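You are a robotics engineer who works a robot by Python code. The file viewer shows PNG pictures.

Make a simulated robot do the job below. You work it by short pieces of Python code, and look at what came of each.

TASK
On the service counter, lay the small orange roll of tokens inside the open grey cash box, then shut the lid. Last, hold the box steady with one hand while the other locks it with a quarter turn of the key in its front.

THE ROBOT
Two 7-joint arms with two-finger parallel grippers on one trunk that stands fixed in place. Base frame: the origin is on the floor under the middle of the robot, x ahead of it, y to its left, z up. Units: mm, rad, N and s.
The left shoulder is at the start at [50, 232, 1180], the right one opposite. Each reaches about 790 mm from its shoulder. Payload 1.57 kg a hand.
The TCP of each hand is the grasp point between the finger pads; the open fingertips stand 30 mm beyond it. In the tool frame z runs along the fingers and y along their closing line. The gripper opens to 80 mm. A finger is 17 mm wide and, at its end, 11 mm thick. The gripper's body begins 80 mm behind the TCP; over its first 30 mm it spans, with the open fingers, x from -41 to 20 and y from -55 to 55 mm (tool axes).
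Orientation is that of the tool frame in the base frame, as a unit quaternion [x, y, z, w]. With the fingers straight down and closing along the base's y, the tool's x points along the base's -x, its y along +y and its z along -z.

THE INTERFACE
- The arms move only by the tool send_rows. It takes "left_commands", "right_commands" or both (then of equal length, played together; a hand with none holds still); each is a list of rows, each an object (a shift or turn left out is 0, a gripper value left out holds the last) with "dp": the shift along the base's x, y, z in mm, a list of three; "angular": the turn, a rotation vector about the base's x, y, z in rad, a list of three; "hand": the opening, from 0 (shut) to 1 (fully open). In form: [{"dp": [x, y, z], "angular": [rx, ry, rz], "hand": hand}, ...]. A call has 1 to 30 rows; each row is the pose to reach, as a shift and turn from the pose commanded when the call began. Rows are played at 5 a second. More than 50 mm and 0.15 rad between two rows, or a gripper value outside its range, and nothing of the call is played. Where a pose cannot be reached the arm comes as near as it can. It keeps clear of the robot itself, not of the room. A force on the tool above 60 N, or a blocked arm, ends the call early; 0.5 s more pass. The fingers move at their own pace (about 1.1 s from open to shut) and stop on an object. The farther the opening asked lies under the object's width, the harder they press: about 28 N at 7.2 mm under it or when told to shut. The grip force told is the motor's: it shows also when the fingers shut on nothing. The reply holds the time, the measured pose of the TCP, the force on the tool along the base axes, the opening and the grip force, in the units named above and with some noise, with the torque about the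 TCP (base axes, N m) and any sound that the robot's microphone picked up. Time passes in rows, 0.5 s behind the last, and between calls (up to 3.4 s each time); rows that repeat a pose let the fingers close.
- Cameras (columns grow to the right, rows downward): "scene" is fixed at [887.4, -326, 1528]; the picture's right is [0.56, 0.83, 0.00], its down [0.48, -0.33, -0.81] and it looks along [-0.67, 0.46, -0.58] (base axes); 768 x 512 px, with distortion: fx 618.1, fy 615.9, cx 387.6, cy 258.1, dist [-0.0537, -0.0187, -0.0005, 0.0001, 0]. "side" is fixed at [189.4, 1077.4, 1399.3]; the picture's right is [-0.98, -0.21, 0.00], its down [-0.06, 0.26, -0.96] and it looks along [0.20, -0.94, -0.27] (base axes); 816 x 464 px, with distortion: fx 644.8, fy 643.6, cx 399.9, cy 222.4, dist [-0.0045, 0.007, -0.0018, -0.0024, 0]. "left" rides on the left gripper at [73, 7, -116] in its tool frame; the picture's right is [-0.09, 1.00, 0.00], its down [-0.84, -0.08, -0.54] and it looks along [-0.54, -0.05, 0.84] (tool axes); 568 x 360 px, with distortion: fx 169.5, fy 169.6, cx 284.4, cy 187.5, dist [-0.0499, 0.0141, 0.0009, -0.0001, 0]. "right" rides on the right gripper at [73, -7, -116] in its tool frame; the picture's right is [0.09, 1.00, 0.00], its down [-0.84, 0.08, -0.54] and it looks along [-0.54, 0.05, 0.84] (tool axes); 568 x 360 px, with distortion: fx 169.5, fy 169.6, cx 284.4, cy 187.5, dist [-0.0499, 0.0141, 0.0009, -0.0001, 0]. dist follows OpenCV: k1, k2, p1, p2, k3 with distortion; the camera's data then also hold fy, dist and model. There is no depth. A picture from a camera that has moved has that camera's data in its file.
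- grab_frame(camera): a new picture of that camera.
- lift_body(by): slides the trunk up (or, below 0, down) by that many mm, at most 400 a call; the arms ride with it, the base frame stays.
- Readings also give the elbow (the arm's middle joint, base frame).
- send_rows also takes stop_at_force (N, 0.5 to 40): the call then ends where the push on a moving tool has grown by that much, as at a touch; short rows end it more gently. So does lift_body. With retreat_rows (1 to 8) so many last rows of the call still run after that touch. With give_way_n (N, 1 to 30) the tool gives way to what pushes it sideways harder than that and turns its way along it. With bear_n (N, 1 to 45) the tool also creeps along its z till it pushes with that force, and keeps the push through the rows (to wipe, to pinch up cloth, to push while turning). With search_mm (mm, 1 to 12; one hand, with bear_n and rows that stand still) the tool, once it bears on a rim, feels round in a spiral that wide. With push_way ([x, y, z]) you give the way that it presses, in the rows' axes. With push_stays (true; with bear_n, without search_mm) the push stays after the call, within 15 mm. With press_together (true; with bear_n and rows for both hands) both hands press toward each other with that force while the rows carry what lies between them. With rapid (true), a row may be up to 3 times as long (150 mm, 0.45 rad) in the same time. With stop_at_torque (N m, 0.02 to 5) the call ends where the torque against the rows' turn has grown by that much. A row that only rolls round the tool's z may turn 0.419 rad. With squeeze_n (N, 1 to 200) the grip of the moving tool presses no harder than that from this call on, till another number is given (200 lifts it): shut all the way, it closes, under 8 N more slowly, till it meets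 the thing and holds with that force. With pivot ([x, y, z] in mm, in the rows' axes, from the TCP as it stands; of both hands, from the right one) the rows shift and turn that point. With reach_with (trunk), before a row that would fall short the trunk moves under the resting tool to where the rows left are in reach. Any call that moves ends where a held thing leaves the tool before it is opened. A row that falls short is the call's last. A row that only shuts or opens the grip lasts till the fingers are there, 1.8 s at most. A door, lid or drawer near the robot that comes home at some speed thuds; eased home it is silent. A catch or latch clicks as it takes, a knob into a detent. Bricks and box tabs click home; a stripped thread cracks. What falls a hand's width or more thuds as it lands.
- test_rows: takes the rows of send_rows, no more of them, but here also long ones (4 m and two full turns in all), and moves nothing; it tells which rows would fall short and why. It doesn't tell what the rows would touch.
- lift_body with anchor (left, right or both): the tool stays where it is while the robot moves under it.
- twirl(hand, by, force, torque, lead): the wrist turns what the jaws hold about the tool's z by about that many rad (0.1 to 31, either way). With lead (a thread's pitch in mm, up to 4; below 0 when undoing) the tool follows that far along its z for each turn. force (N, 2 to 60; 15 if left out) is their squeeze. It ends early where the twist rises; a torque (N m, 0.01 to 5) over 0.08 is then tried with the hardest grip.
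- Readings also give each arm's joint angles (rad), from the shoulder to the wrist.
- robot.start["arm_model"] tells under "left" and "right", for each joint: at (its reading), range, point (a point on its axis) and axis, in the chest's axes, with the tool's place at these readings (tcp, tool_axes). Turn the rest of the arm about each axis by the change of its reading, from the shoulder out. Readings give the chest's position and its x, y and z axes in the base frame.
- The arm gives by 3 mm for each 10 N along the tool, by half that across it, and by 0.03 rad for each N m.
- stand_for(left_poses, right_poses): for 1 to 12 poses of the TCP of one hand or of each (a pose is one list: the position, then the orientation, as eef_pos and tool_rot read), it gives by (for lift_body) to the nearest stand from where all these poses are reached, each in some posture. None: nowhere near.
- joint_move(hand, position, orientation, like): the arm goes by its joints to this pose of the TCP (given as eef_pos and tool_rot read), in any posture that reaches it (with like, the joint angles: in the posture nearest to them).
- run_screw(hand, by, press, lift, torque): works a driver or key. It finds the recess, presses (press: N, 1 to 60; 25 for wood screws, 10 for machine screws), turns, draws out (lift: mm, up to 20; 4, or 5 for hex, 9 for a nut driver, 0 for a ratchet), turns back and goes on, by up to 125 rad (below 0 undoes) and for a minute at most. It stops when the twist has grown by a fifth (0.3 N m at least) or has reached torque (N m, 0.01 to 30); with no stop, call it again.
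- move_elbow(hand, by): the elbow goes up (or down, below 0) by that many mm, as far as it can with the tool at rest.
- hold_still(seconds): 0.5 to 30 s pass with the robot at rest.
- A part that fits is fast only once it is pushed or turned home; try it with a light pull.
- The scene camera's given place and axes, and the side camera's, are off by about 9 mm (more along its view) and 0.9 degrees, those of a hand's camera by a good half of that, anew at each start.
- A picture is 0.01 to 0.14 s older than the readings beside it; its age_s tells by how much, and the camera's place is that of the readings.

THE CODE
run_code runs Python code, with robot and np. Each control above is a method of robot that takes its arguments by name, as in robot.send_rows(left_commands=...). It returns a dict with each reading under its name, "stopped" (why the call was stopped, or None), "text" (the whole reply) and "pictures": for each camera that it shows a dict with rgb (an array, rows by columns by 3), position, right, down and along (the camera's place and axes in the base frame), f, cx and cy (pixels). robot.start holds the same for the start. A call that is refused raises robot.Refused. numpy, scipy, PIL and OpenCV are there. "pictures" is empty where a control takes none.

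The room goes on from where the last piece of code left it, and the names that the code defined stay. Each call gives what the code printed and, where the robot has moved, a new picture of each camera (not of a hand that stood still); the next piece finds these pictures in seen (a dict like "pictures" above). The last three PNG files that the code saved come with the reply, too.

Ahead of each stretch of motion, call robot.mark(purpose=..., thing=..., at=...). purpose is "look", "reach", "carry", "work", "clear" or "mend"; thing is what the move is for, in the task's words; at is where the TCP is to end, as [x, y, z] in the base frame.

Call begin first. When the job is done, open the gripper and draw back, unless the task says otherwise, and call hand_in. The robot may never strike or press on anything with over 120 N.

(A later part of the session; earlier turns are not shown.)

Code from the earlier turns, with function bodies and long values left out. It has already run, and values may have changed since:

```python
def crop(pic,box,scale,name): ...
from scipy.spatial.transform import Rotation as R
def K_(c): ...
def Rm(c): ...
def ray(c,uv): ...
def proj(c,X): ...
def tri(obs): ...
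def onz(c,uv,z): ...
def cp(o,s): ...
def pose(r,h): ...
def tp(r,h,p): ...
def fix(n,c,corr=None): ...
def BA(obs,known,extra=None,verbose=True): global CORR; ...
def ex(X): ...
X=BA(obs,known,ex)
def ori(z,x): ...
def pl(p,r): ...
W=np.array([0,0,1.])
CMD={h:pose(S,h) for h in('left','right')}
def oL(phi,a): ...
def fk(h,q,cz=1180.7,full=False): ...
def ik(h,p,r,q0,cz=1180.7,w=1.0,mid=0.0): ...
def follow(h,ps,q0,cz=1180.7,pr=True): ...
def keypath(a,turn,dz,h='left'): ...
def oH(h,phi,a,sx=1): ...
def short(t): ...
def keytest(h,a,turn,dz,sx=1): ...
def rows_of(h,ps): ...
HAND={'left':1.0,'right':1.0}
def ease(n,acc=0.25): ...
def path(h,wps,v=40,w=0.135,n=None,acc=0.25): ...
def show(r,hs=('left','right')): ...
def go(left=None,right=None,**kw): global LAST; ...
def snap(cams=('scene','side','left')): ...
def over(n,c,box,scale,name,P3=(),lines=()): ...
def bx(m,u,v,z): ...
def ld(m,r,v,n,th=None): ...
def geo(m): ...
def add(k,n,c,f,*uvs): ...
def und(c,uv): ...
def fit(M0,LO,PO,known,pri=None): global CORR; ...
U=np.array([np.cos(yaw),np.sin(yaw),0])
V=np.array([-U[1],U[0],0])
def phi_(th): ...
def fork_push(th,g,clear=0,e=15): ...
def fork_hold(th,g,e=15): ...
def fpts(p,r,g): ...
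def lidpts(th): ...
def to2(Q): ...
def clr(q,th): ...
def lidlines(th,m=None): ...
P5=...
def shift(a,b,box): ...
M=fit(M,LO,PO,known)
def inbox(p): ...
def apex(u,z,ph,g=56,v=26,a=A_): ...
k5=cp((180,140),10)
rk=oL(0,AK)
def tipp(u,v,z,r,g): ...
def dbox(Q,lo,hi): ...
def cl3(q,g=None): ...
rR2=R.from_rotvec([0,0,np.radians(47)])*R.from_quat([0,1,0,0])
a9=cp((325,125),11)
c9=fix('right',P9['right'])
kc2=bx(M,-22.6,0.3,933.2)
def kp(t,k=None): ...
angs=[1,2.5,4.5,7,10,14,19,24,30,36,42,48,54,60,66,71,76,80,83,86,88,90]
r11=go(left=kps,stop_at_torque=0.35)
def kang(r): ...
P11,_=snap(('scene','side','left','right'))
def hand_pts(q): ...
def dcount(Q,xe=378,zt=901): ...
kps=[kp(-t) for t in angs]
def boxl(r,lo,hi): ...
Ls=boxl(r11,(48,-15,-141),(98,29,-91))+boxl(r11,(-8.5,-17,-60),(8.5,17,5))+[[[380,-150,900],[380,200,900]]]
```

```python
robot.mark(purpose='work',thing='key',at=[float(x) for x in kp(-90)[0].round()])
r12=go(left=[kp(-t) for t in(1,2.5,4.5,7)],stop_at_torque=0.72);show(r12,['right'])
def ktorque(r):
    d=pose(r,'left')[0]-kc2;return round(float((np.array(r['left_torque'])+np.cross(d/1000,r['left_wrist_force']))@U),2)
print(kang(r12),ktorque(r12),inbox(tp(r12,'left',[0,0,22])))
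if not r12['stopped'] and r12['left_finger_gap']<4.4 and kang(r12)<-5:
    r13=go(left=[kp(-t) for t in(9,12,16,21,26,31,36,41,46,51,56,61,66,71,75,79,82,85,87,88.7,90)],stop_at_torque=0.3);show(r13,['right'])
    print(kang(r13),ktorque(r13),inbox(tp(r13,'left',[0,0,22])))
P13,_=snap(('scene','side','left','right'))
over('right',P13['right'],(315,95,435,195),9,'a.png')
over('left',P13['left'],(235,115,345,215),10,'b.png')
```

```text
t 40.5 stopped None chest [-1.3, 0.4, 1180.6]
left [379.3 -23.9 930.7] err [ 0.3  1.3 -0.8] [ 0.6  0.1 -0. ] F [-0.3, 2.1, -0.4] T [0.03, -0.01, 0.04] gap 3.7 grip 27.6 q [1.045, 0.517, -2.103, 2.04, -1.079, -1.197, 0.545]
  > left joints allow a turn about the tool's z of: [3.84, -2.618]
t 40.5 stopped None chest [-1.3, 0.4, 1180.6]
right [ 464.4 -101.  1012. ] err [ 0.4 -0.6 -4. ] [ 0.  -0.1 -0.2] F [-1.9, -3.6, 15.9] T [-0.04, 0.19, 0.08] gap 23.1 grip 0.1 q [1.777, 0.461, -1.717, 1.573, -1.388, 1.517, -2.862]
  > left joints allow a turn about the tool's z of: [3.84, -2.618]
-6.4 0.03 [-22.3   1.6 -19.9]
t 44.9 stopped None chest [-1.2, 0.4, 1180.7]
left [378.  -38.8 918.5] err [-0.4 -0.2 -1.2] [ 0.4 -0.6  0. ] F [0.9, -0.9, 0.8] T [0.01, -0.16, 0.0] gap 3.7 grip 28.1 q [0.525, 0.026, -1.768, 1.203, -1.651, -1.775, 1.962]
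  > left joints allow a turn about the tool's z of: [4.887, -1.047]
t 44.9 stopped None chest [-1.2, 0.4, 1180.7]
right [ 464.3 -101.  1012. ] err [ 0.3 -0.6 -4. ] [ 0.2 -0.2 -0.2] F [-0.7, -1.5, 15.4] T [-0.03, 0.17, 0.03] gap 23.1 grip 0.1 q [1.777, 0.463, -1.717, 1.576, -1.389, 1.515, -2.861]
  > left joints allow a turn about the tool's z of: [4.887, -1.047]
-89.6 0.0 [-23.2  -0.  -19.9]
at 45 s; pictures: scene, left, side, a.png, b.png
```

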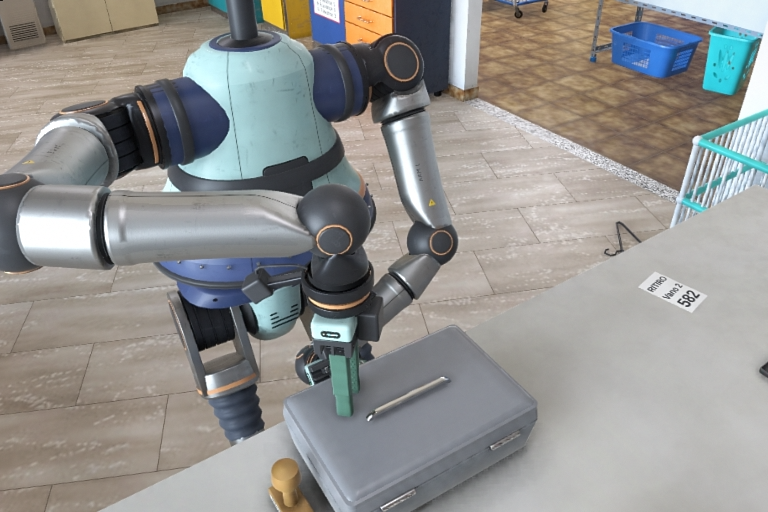

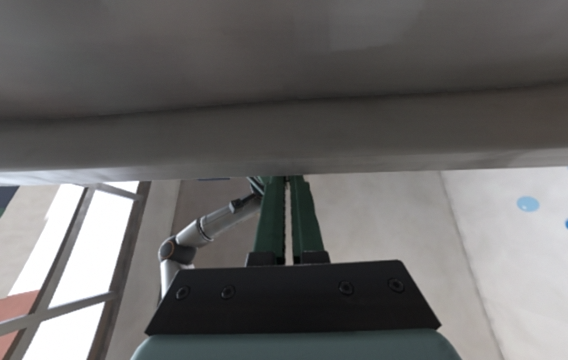

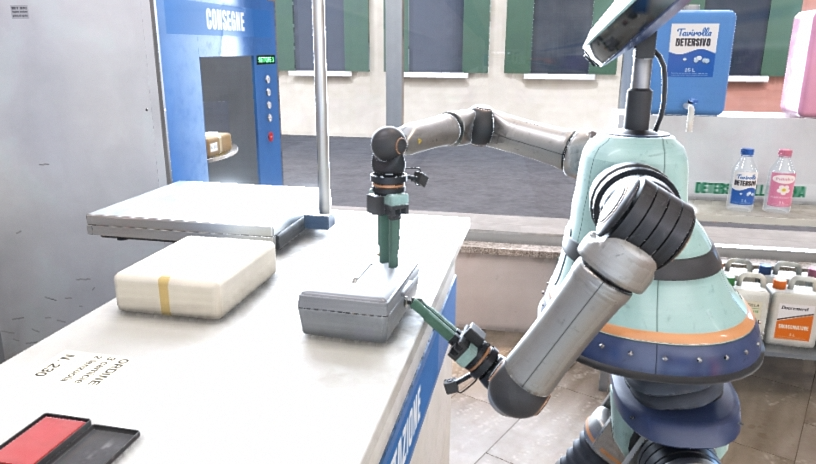

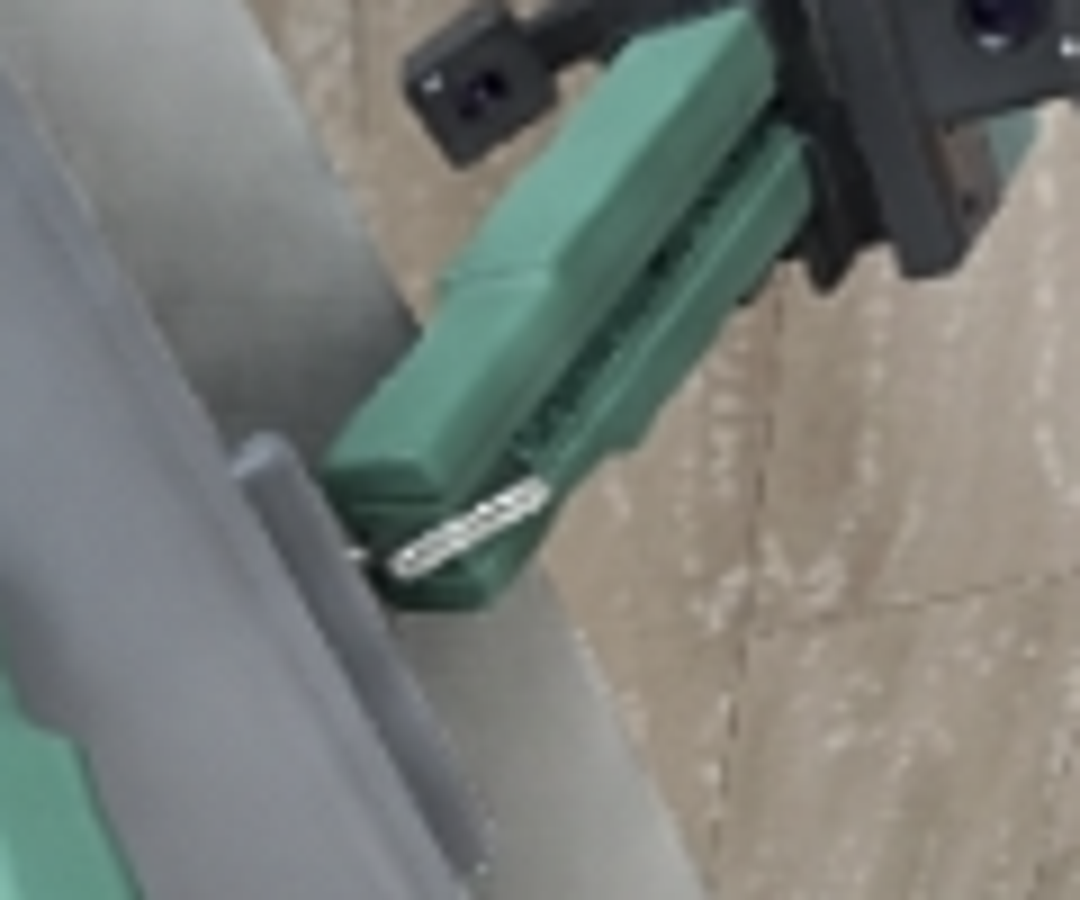

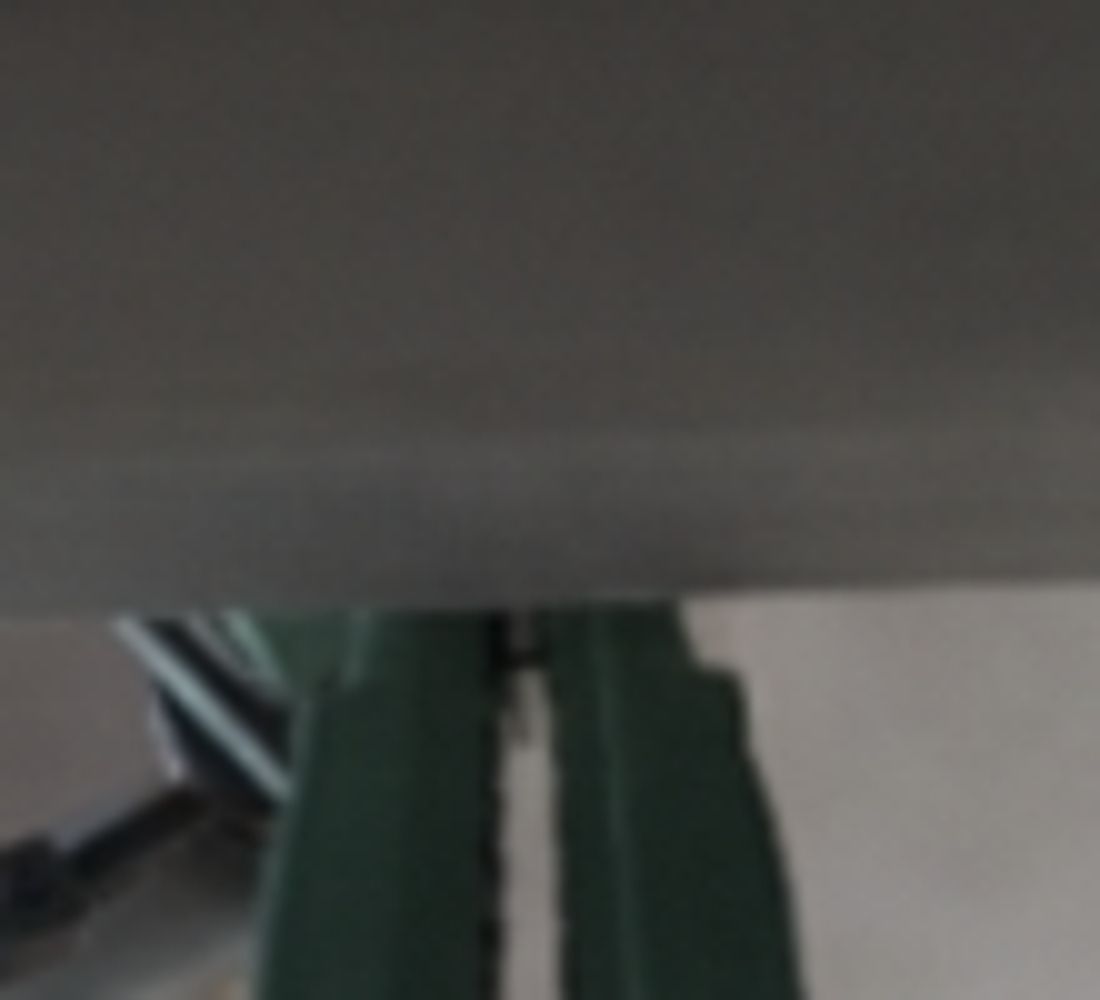

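```python
kps=[kp(-t) for t in(91,92,93,94,95)]
t=robot.test_rows(left_commands=rows_of('left',kps))['text'];print(t)
if not t.startswith('every'): kps=kps[:4]
r14=go(left=kps,stop_at_torque=0.2);show(r14,['right'])
print(kang(r14),ktorque(r14),inbox(tp(r14,'left',[0,0,22])))
```

```text
every row is in reach
t 45.8 stopped stopped in row 3 (left hand): the torque grew by the amount asked; the commanded pose is now the measured one chest [-0.0, -0.3, 1180.1]
left [378.  -39.  918.5] err [0. 0. 0.] [0. 0. 0.] F [0.5, 2.4, 0.6] T [0.1, 0.04, 0.04] gap 3.6 grip 28.1 q [0.517, 0.024, -1.754, 1.201, -1.66, -1.77, 1.967]
  > left joints allow a turn about the tool's z of: [4.887, -1.047]
  > stopped in row 3 (left hand): the torque grew by the amount asked; the commanded pose is now the measured one
t 45.8 stopped stopped in row 3 (left hand): the torque grew by the amount asked; the commanded pose is now the measured one chest [-0.0, -0.3, 1180.1]
right [ 464.3 -101.  1012. ] err [ 0.3 -0.6 -4. ] [ 0.2 -0.2 -0.2] F [-0.4, -1.8, 15.1] T [-0.06, 0.18, 0.07] gap 23.1 grip 0.0 q [1.777, 0.463, -1.716, 1.576, -1.389, 1.517, -2.862]
  > left joints allow a turn about the tool's z of: [4.887, -1.047]
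  > stopped in row 3 (left hand): the torque grew by the amount asked; the commanded pose is now the measured one
-90.2 0.13 [-23.1  -0.1 -20. ]
at 46 s; pictures: scene, side
```

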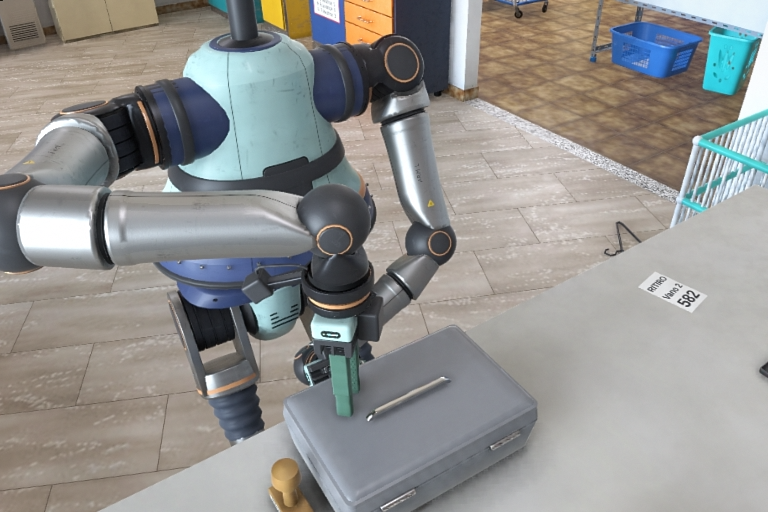

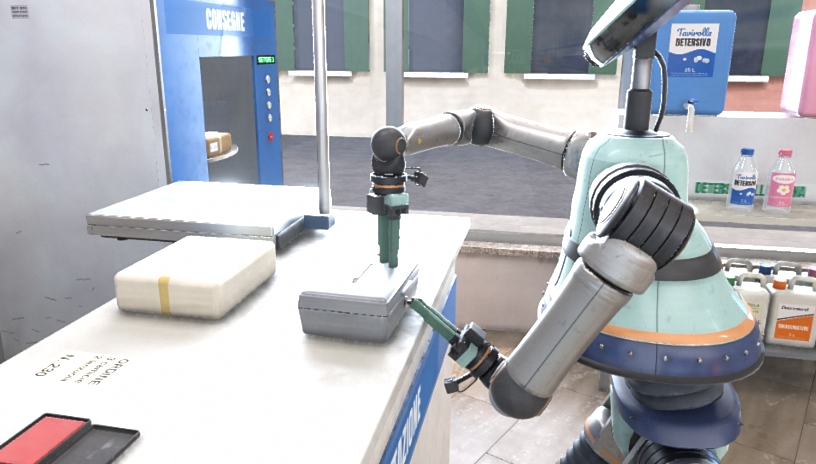

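```python
p0,q0=CMD['left'];zt=q0.apply([0,0,1]);xt=q0.apply([1,0,0])
def cl4(q,g):
    p,r=q[0],q[1];Q=fpts(p,r,g)
    cam=p+r.apply([[73+a,7+b,-116+c] for a in(-20,20) for b in(-15,15) for c in(-25,12)])
    return (dbox(Q,[-33.5,-2,921.5],[0,2,945]),dbox(Q,[-8.5,-125,900],[170,125,983]),dcount(Q,380,900.5),dcount(cam,380,900.5))
def rot(ax,d): return R.from_rotvec(np.array(ax)*np.radians(d))
cands={}
cands['A']=[(p0-zt*14+V*5,rot(W,-3)*q0,0.7,7),(p0-zt*30+V*15,rot(W,-9)*q0,1.0,10),(p0-zt*45+V*60,rot(W,-18)*q0,1.0,22),(p0-zt*65+V*150,rot(W,-25)*q0,1.0,28)]
cands['B']=[(p0-zt*14+V*6,rot(xt,6)*q0,0.7,7),(p0-zt*30+V*15-U*3,rot(xt,14)*q0,1.0,10),(p0-zt*45+V*60-U*8,rot(xt,22)*q0,1.0,22),(p0-zt*60+V*150-U*15,rot(xt,25)*q0,1.0,28)]
cands['C']=[(p0-zt*14+V*5,q0,0.7,7),(p0-zt*30+V*15,q0,1.0,10),(p0-zt*45+V*60,q0,1.0,22),(p0-zt*65+V*150,q0,1.0,28)]
HAND['left']=0.5
for k,w in cands.items():
    pp=path('left',w);print(k,len(pp),[cl4(q,q[2]*80) for q in pp]);print(short(robot.test_rows(left_commands=rows_of('left',pp))['text']))
```

```text
A 12 [(18.5, 4.2, 5.8, 26.3), (19.5, 6.8, 5.4, 28.9), (21.3, 10.7, 4.6, 33.1), (25.5, 14.8, 3.2, 38.1), (30.1, 18.3, 1.2, 43.1), (26.2, 20.7, 0.0, 46.4), (28.9, 22.8, 0.0, 48.7), (42.3, 25.6, 0.0, 51.2), (61.3, 30.4, 0.0, 53.7), (83.8, 43.6, 0.0, 56.0), (100.5, 56.7, 0.0, 57.5), (108.6, 63.8, 0.0, 58.3)]
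OK
B 12 [(18.5, 3.9, 5.7, 25.9), (19.6, 6.0, 5.6, 28.1), (22.0, 9.7, 5.6, 31.8), (27.1, 14.1, 5.8, 36.4), (34.5, 18.8, 6.7, 41.7), (35.5, 24.1, 7.6, 46.1), (40.1, 29.8, 8.7, 49.8), (53.0, 35.6, 9.6, 53.8), (70.8, 41.5, 10.3, 57.8), (91.5, 53.9, 11.6, 61.2), (107.3, 65.8, 13.0, 63.4), (115.1, 72.6, 13.7, 64.3)]
OK
C 12 [(18.5, 4.3, 5.9, 26.3), (19.3, 7.2, 5.8, 29.2), (20.6, 12.1, 5.6, 34.0), (23.5, 18.2, 5.5, 40.0), (26.0, 25.0, 5.2, 46.5), (18.8, 30.6, 4.8, 51.6), (20.1, 35.9, 4.2, 56.0), (32.6, 40.9, 6.1, 60.0), (54.9, 45.8, 9.8, 63.8), (79.5, 50.5, 13.1, 67.0), (97.2, 53.5, 15.1, 69.0), (105.7, 54.9, 16.0, 69.9)]
OK
at 46 s; pictures: scene, side
```

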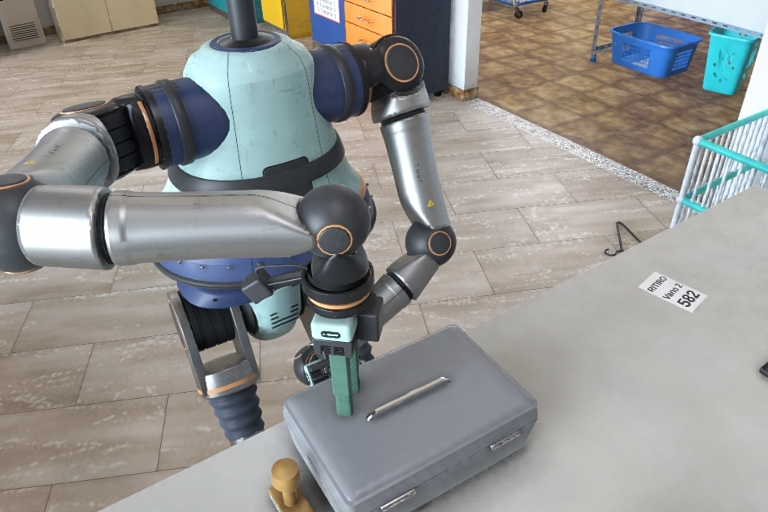

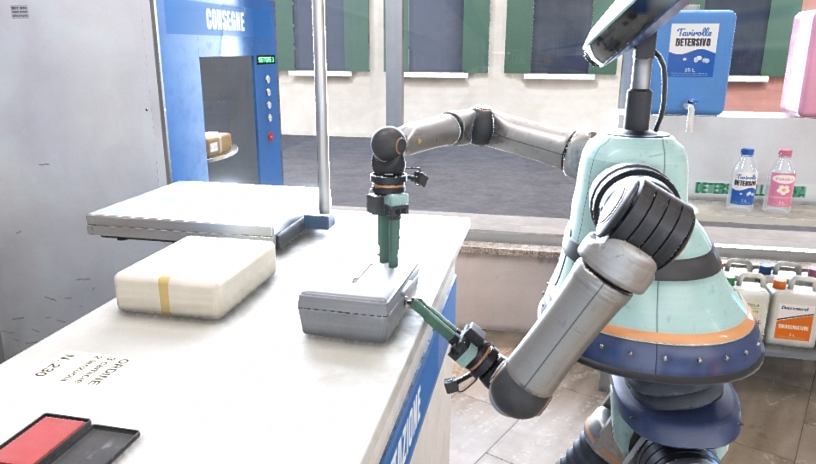

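```python
wl=[(p0-zt*13+V*6+W*2,rot(xt,6)*q0,0.65,7),(p0-zt*28+V*16-U*5+W*5,rot(xt,14)*q0,1.0,10),(p0-zt*42+V*65-U*17+W*10,rot(xt,22)*q0,1.0,22),(p0-zt*55+V*175-U*50+W*15,rot(xt,25)*q0,1.0,28)]
CMD['right']=(pose(r14,'right')[0],rR2)
pr0=CMD['right'][0]
wr=[(pr0+[0,0,25],rR2,0.3,12),(pr0+[-8,-15,85],rR2,0.9,25),(pr0+[-35,-70,160],rR2,1.0,28)]
HAND['left']=0.4
n=max(len(path('left',wl)),len(path('right',wr)))
pl_,pr_=path('left',wl,n=n),path('right',wr,n=n)
print([cl4(q,q[2]*80) for q in pl_])
t=robot.test_rows(left_commands=rows_of('left',pl_),right_commands=rows_of('right',pr_))['text'];print(t)
if t.startswith('every'):
    robot.mark(purpose='clear',thing='key and cash box',at=[float(x) for x in pl_[-1][0].round()])
    r=go(left=[(p0,q0,0.4)])
    if r['left_finger_gap']>25 and not r['stopped']: r15=go(left=pl_,right=pr_)
    P15,_=snap(('scene','side','left','right'))
    kv=[[bx(M,u,0,z) for u,z in((-12,922),(-33,922),(-33,944.5),(-12,944.5),(-12,922))]]
    over('side',P15['side'],(285,230,445,350),7,'a.png',[],kv)
    over('right',P15['right'],(200,100,420,260),5,'b.png',[],kv)
    over('scene',P15['scene'],(250,300,560,512),3.6,'c.png',[X['stamp']],kv+lidlines(0)[-1:])
```

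```text
[(14.9, 3.9, 6.0, 25.9), (16.8, 6.1, 6.2, 28.0), (20.1, 9.8, 7.0, 31.8), (26.6, 14.6, 8.7, 36.9), (32.6, 20.1, 11.5, 42.9), (31.5, 26.9, 15.4, 48.5), (38.6, 34.7, 19.7, 54.3), (54.9, 43.7, 24.5, 61.7), (74.6, 53.9, 29.5, 69.8), (98.5, 70.9, 35.3, 78.3), (122.4, 90.0, 41.6, 86.3), (139.2, 104.9, 46.2, 91.7), (147.4, 111.6, 48.5, 94.4)]
every row is in reach
t 46.5 stopped None chest [-0.0, -0.4, 1180.2]
left [377.7 -38.8 918.6] err [-0.3  0.2  0.1] [ 0.1 -0.1 -0.2] F [0.7, 0.1, 0.1] T [0.01, 0.01, 0.01] gap 31.7 grip 0.0 q [0.517, 0.024, -1.754, 1.201, -1.662, -1.77, 1.967]
  > left joints allow a turn about the tool's z of: [4.887, -1.047]
t 49.6 stopped None chest [0.2, -0.6, 1182.3]
left [296.5 138.2 900.4] err [ 4.4 -1.3  1. ] [-0.2  0.2  0.2] F [0.7, 1.2, 0.6] T [0.01, 0.0, -0.01] gap 79.6 grip 0.2 q [0.583, 0.775, -2.039, 1.702, -1.977, -1.695, 2.108]
right [ 428.6 -172.1 1163.1] err [-0.7 -1.1 -8.9] [ 0.2 -0.2 -0.3] F [-0.3, 0.2, 0.3] T [0.02, 0.03, 0.01] gap 77.0 grip 0.1 q [2.037, 0.653, -1.569, 1.62, -1.18, 1.827, -2.937]
  > left joints allow a turn about the tool's z of: [5.585, -0.873]
  > right joints allow a turn about the tool's z of: [6.283, 0.0]
at 50 s; pictures: scene, right, left, side, a.png, b.png, c.png
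```

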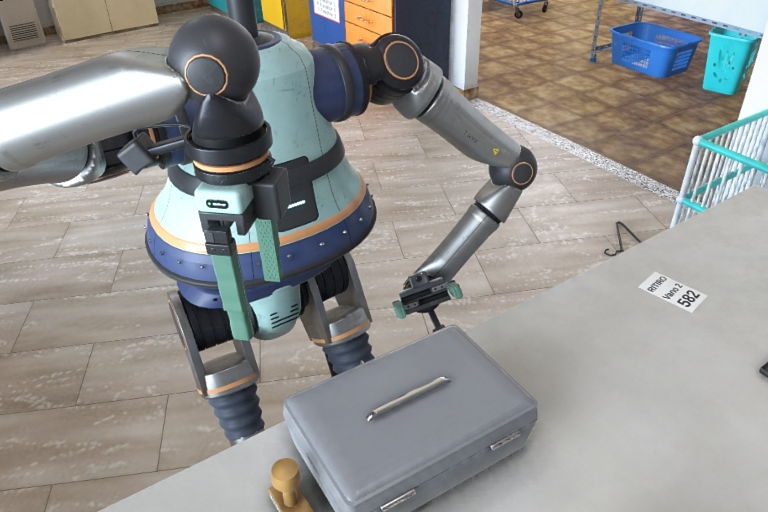

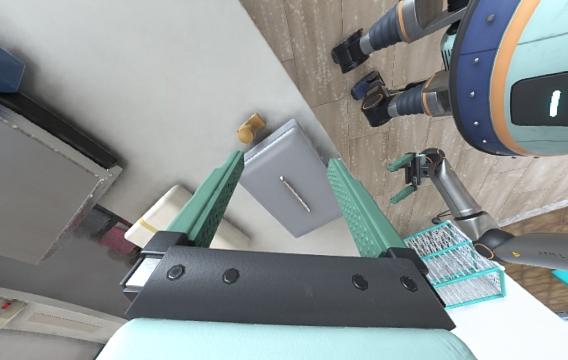

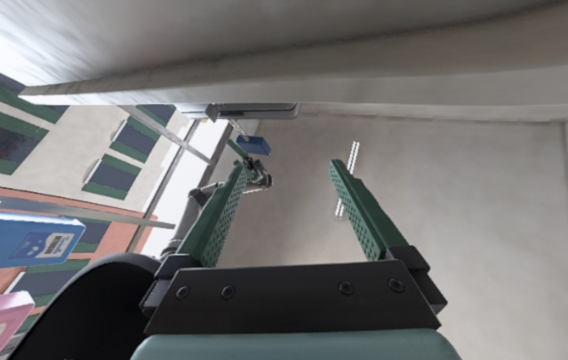

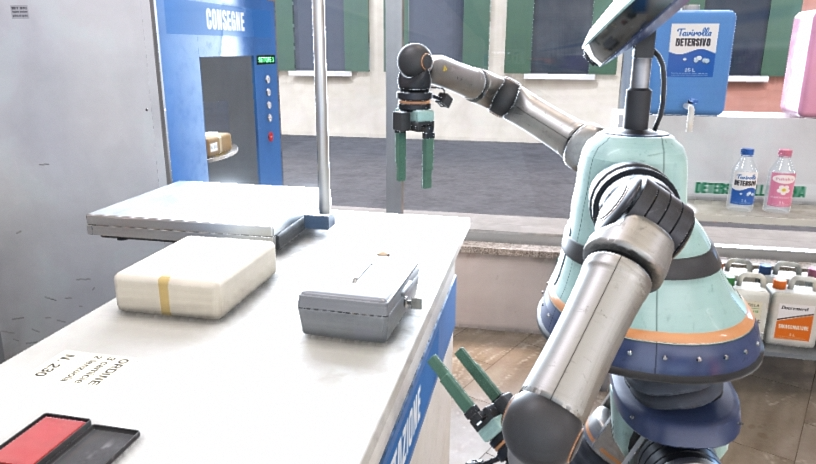

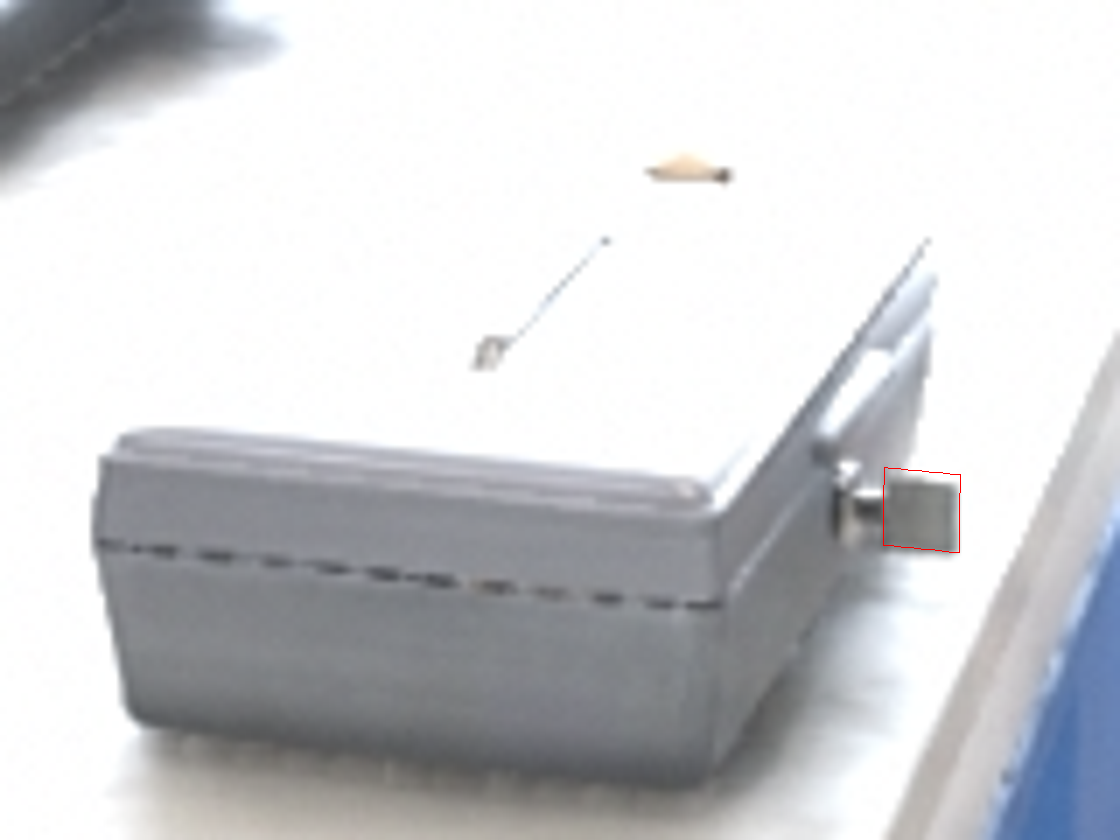

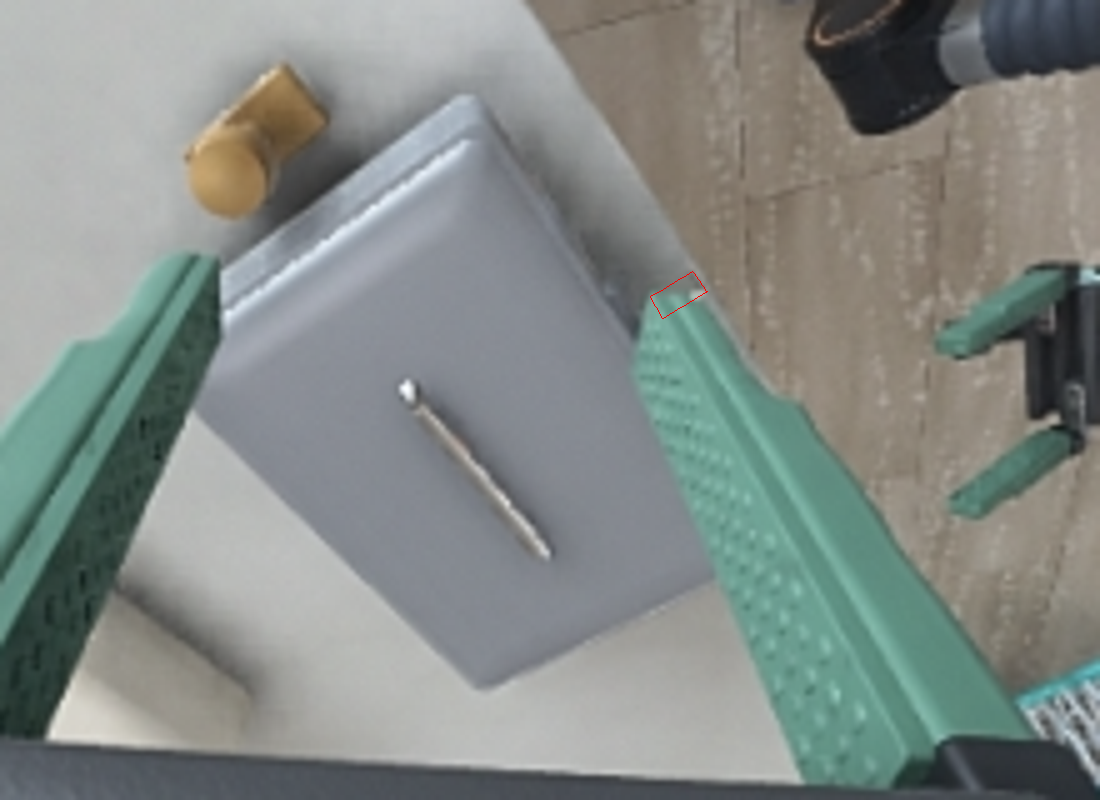

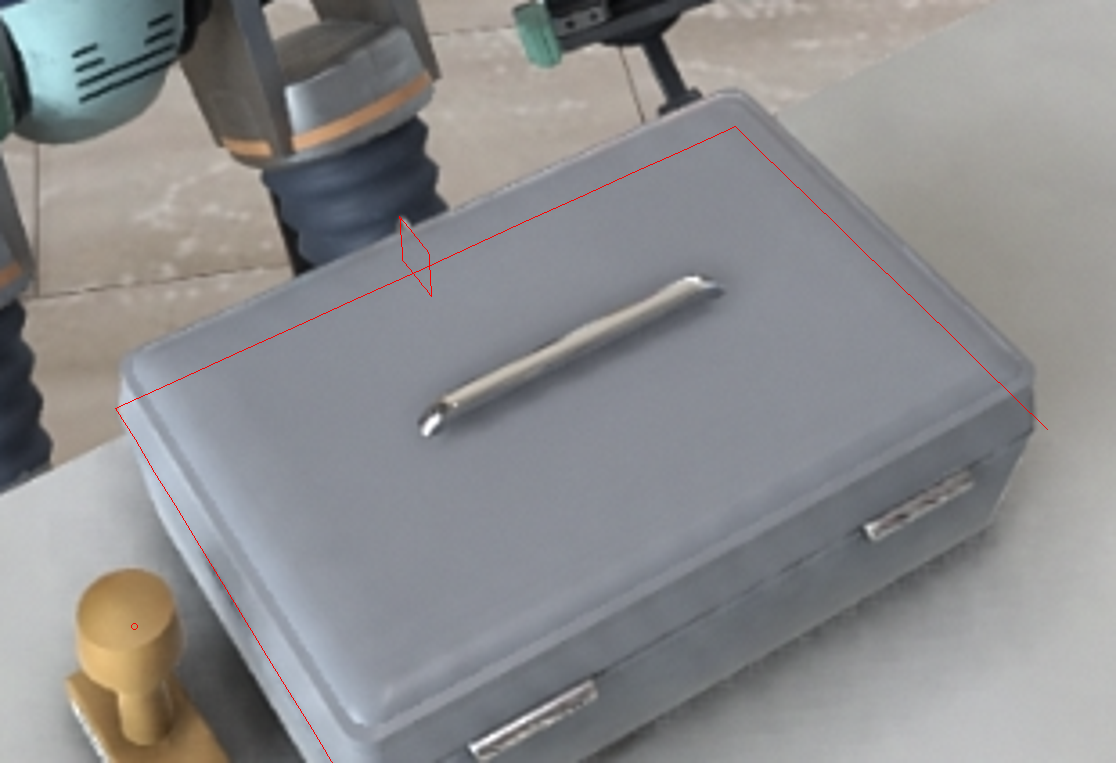

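Request:
hand_in()

```text
Handed in.
```

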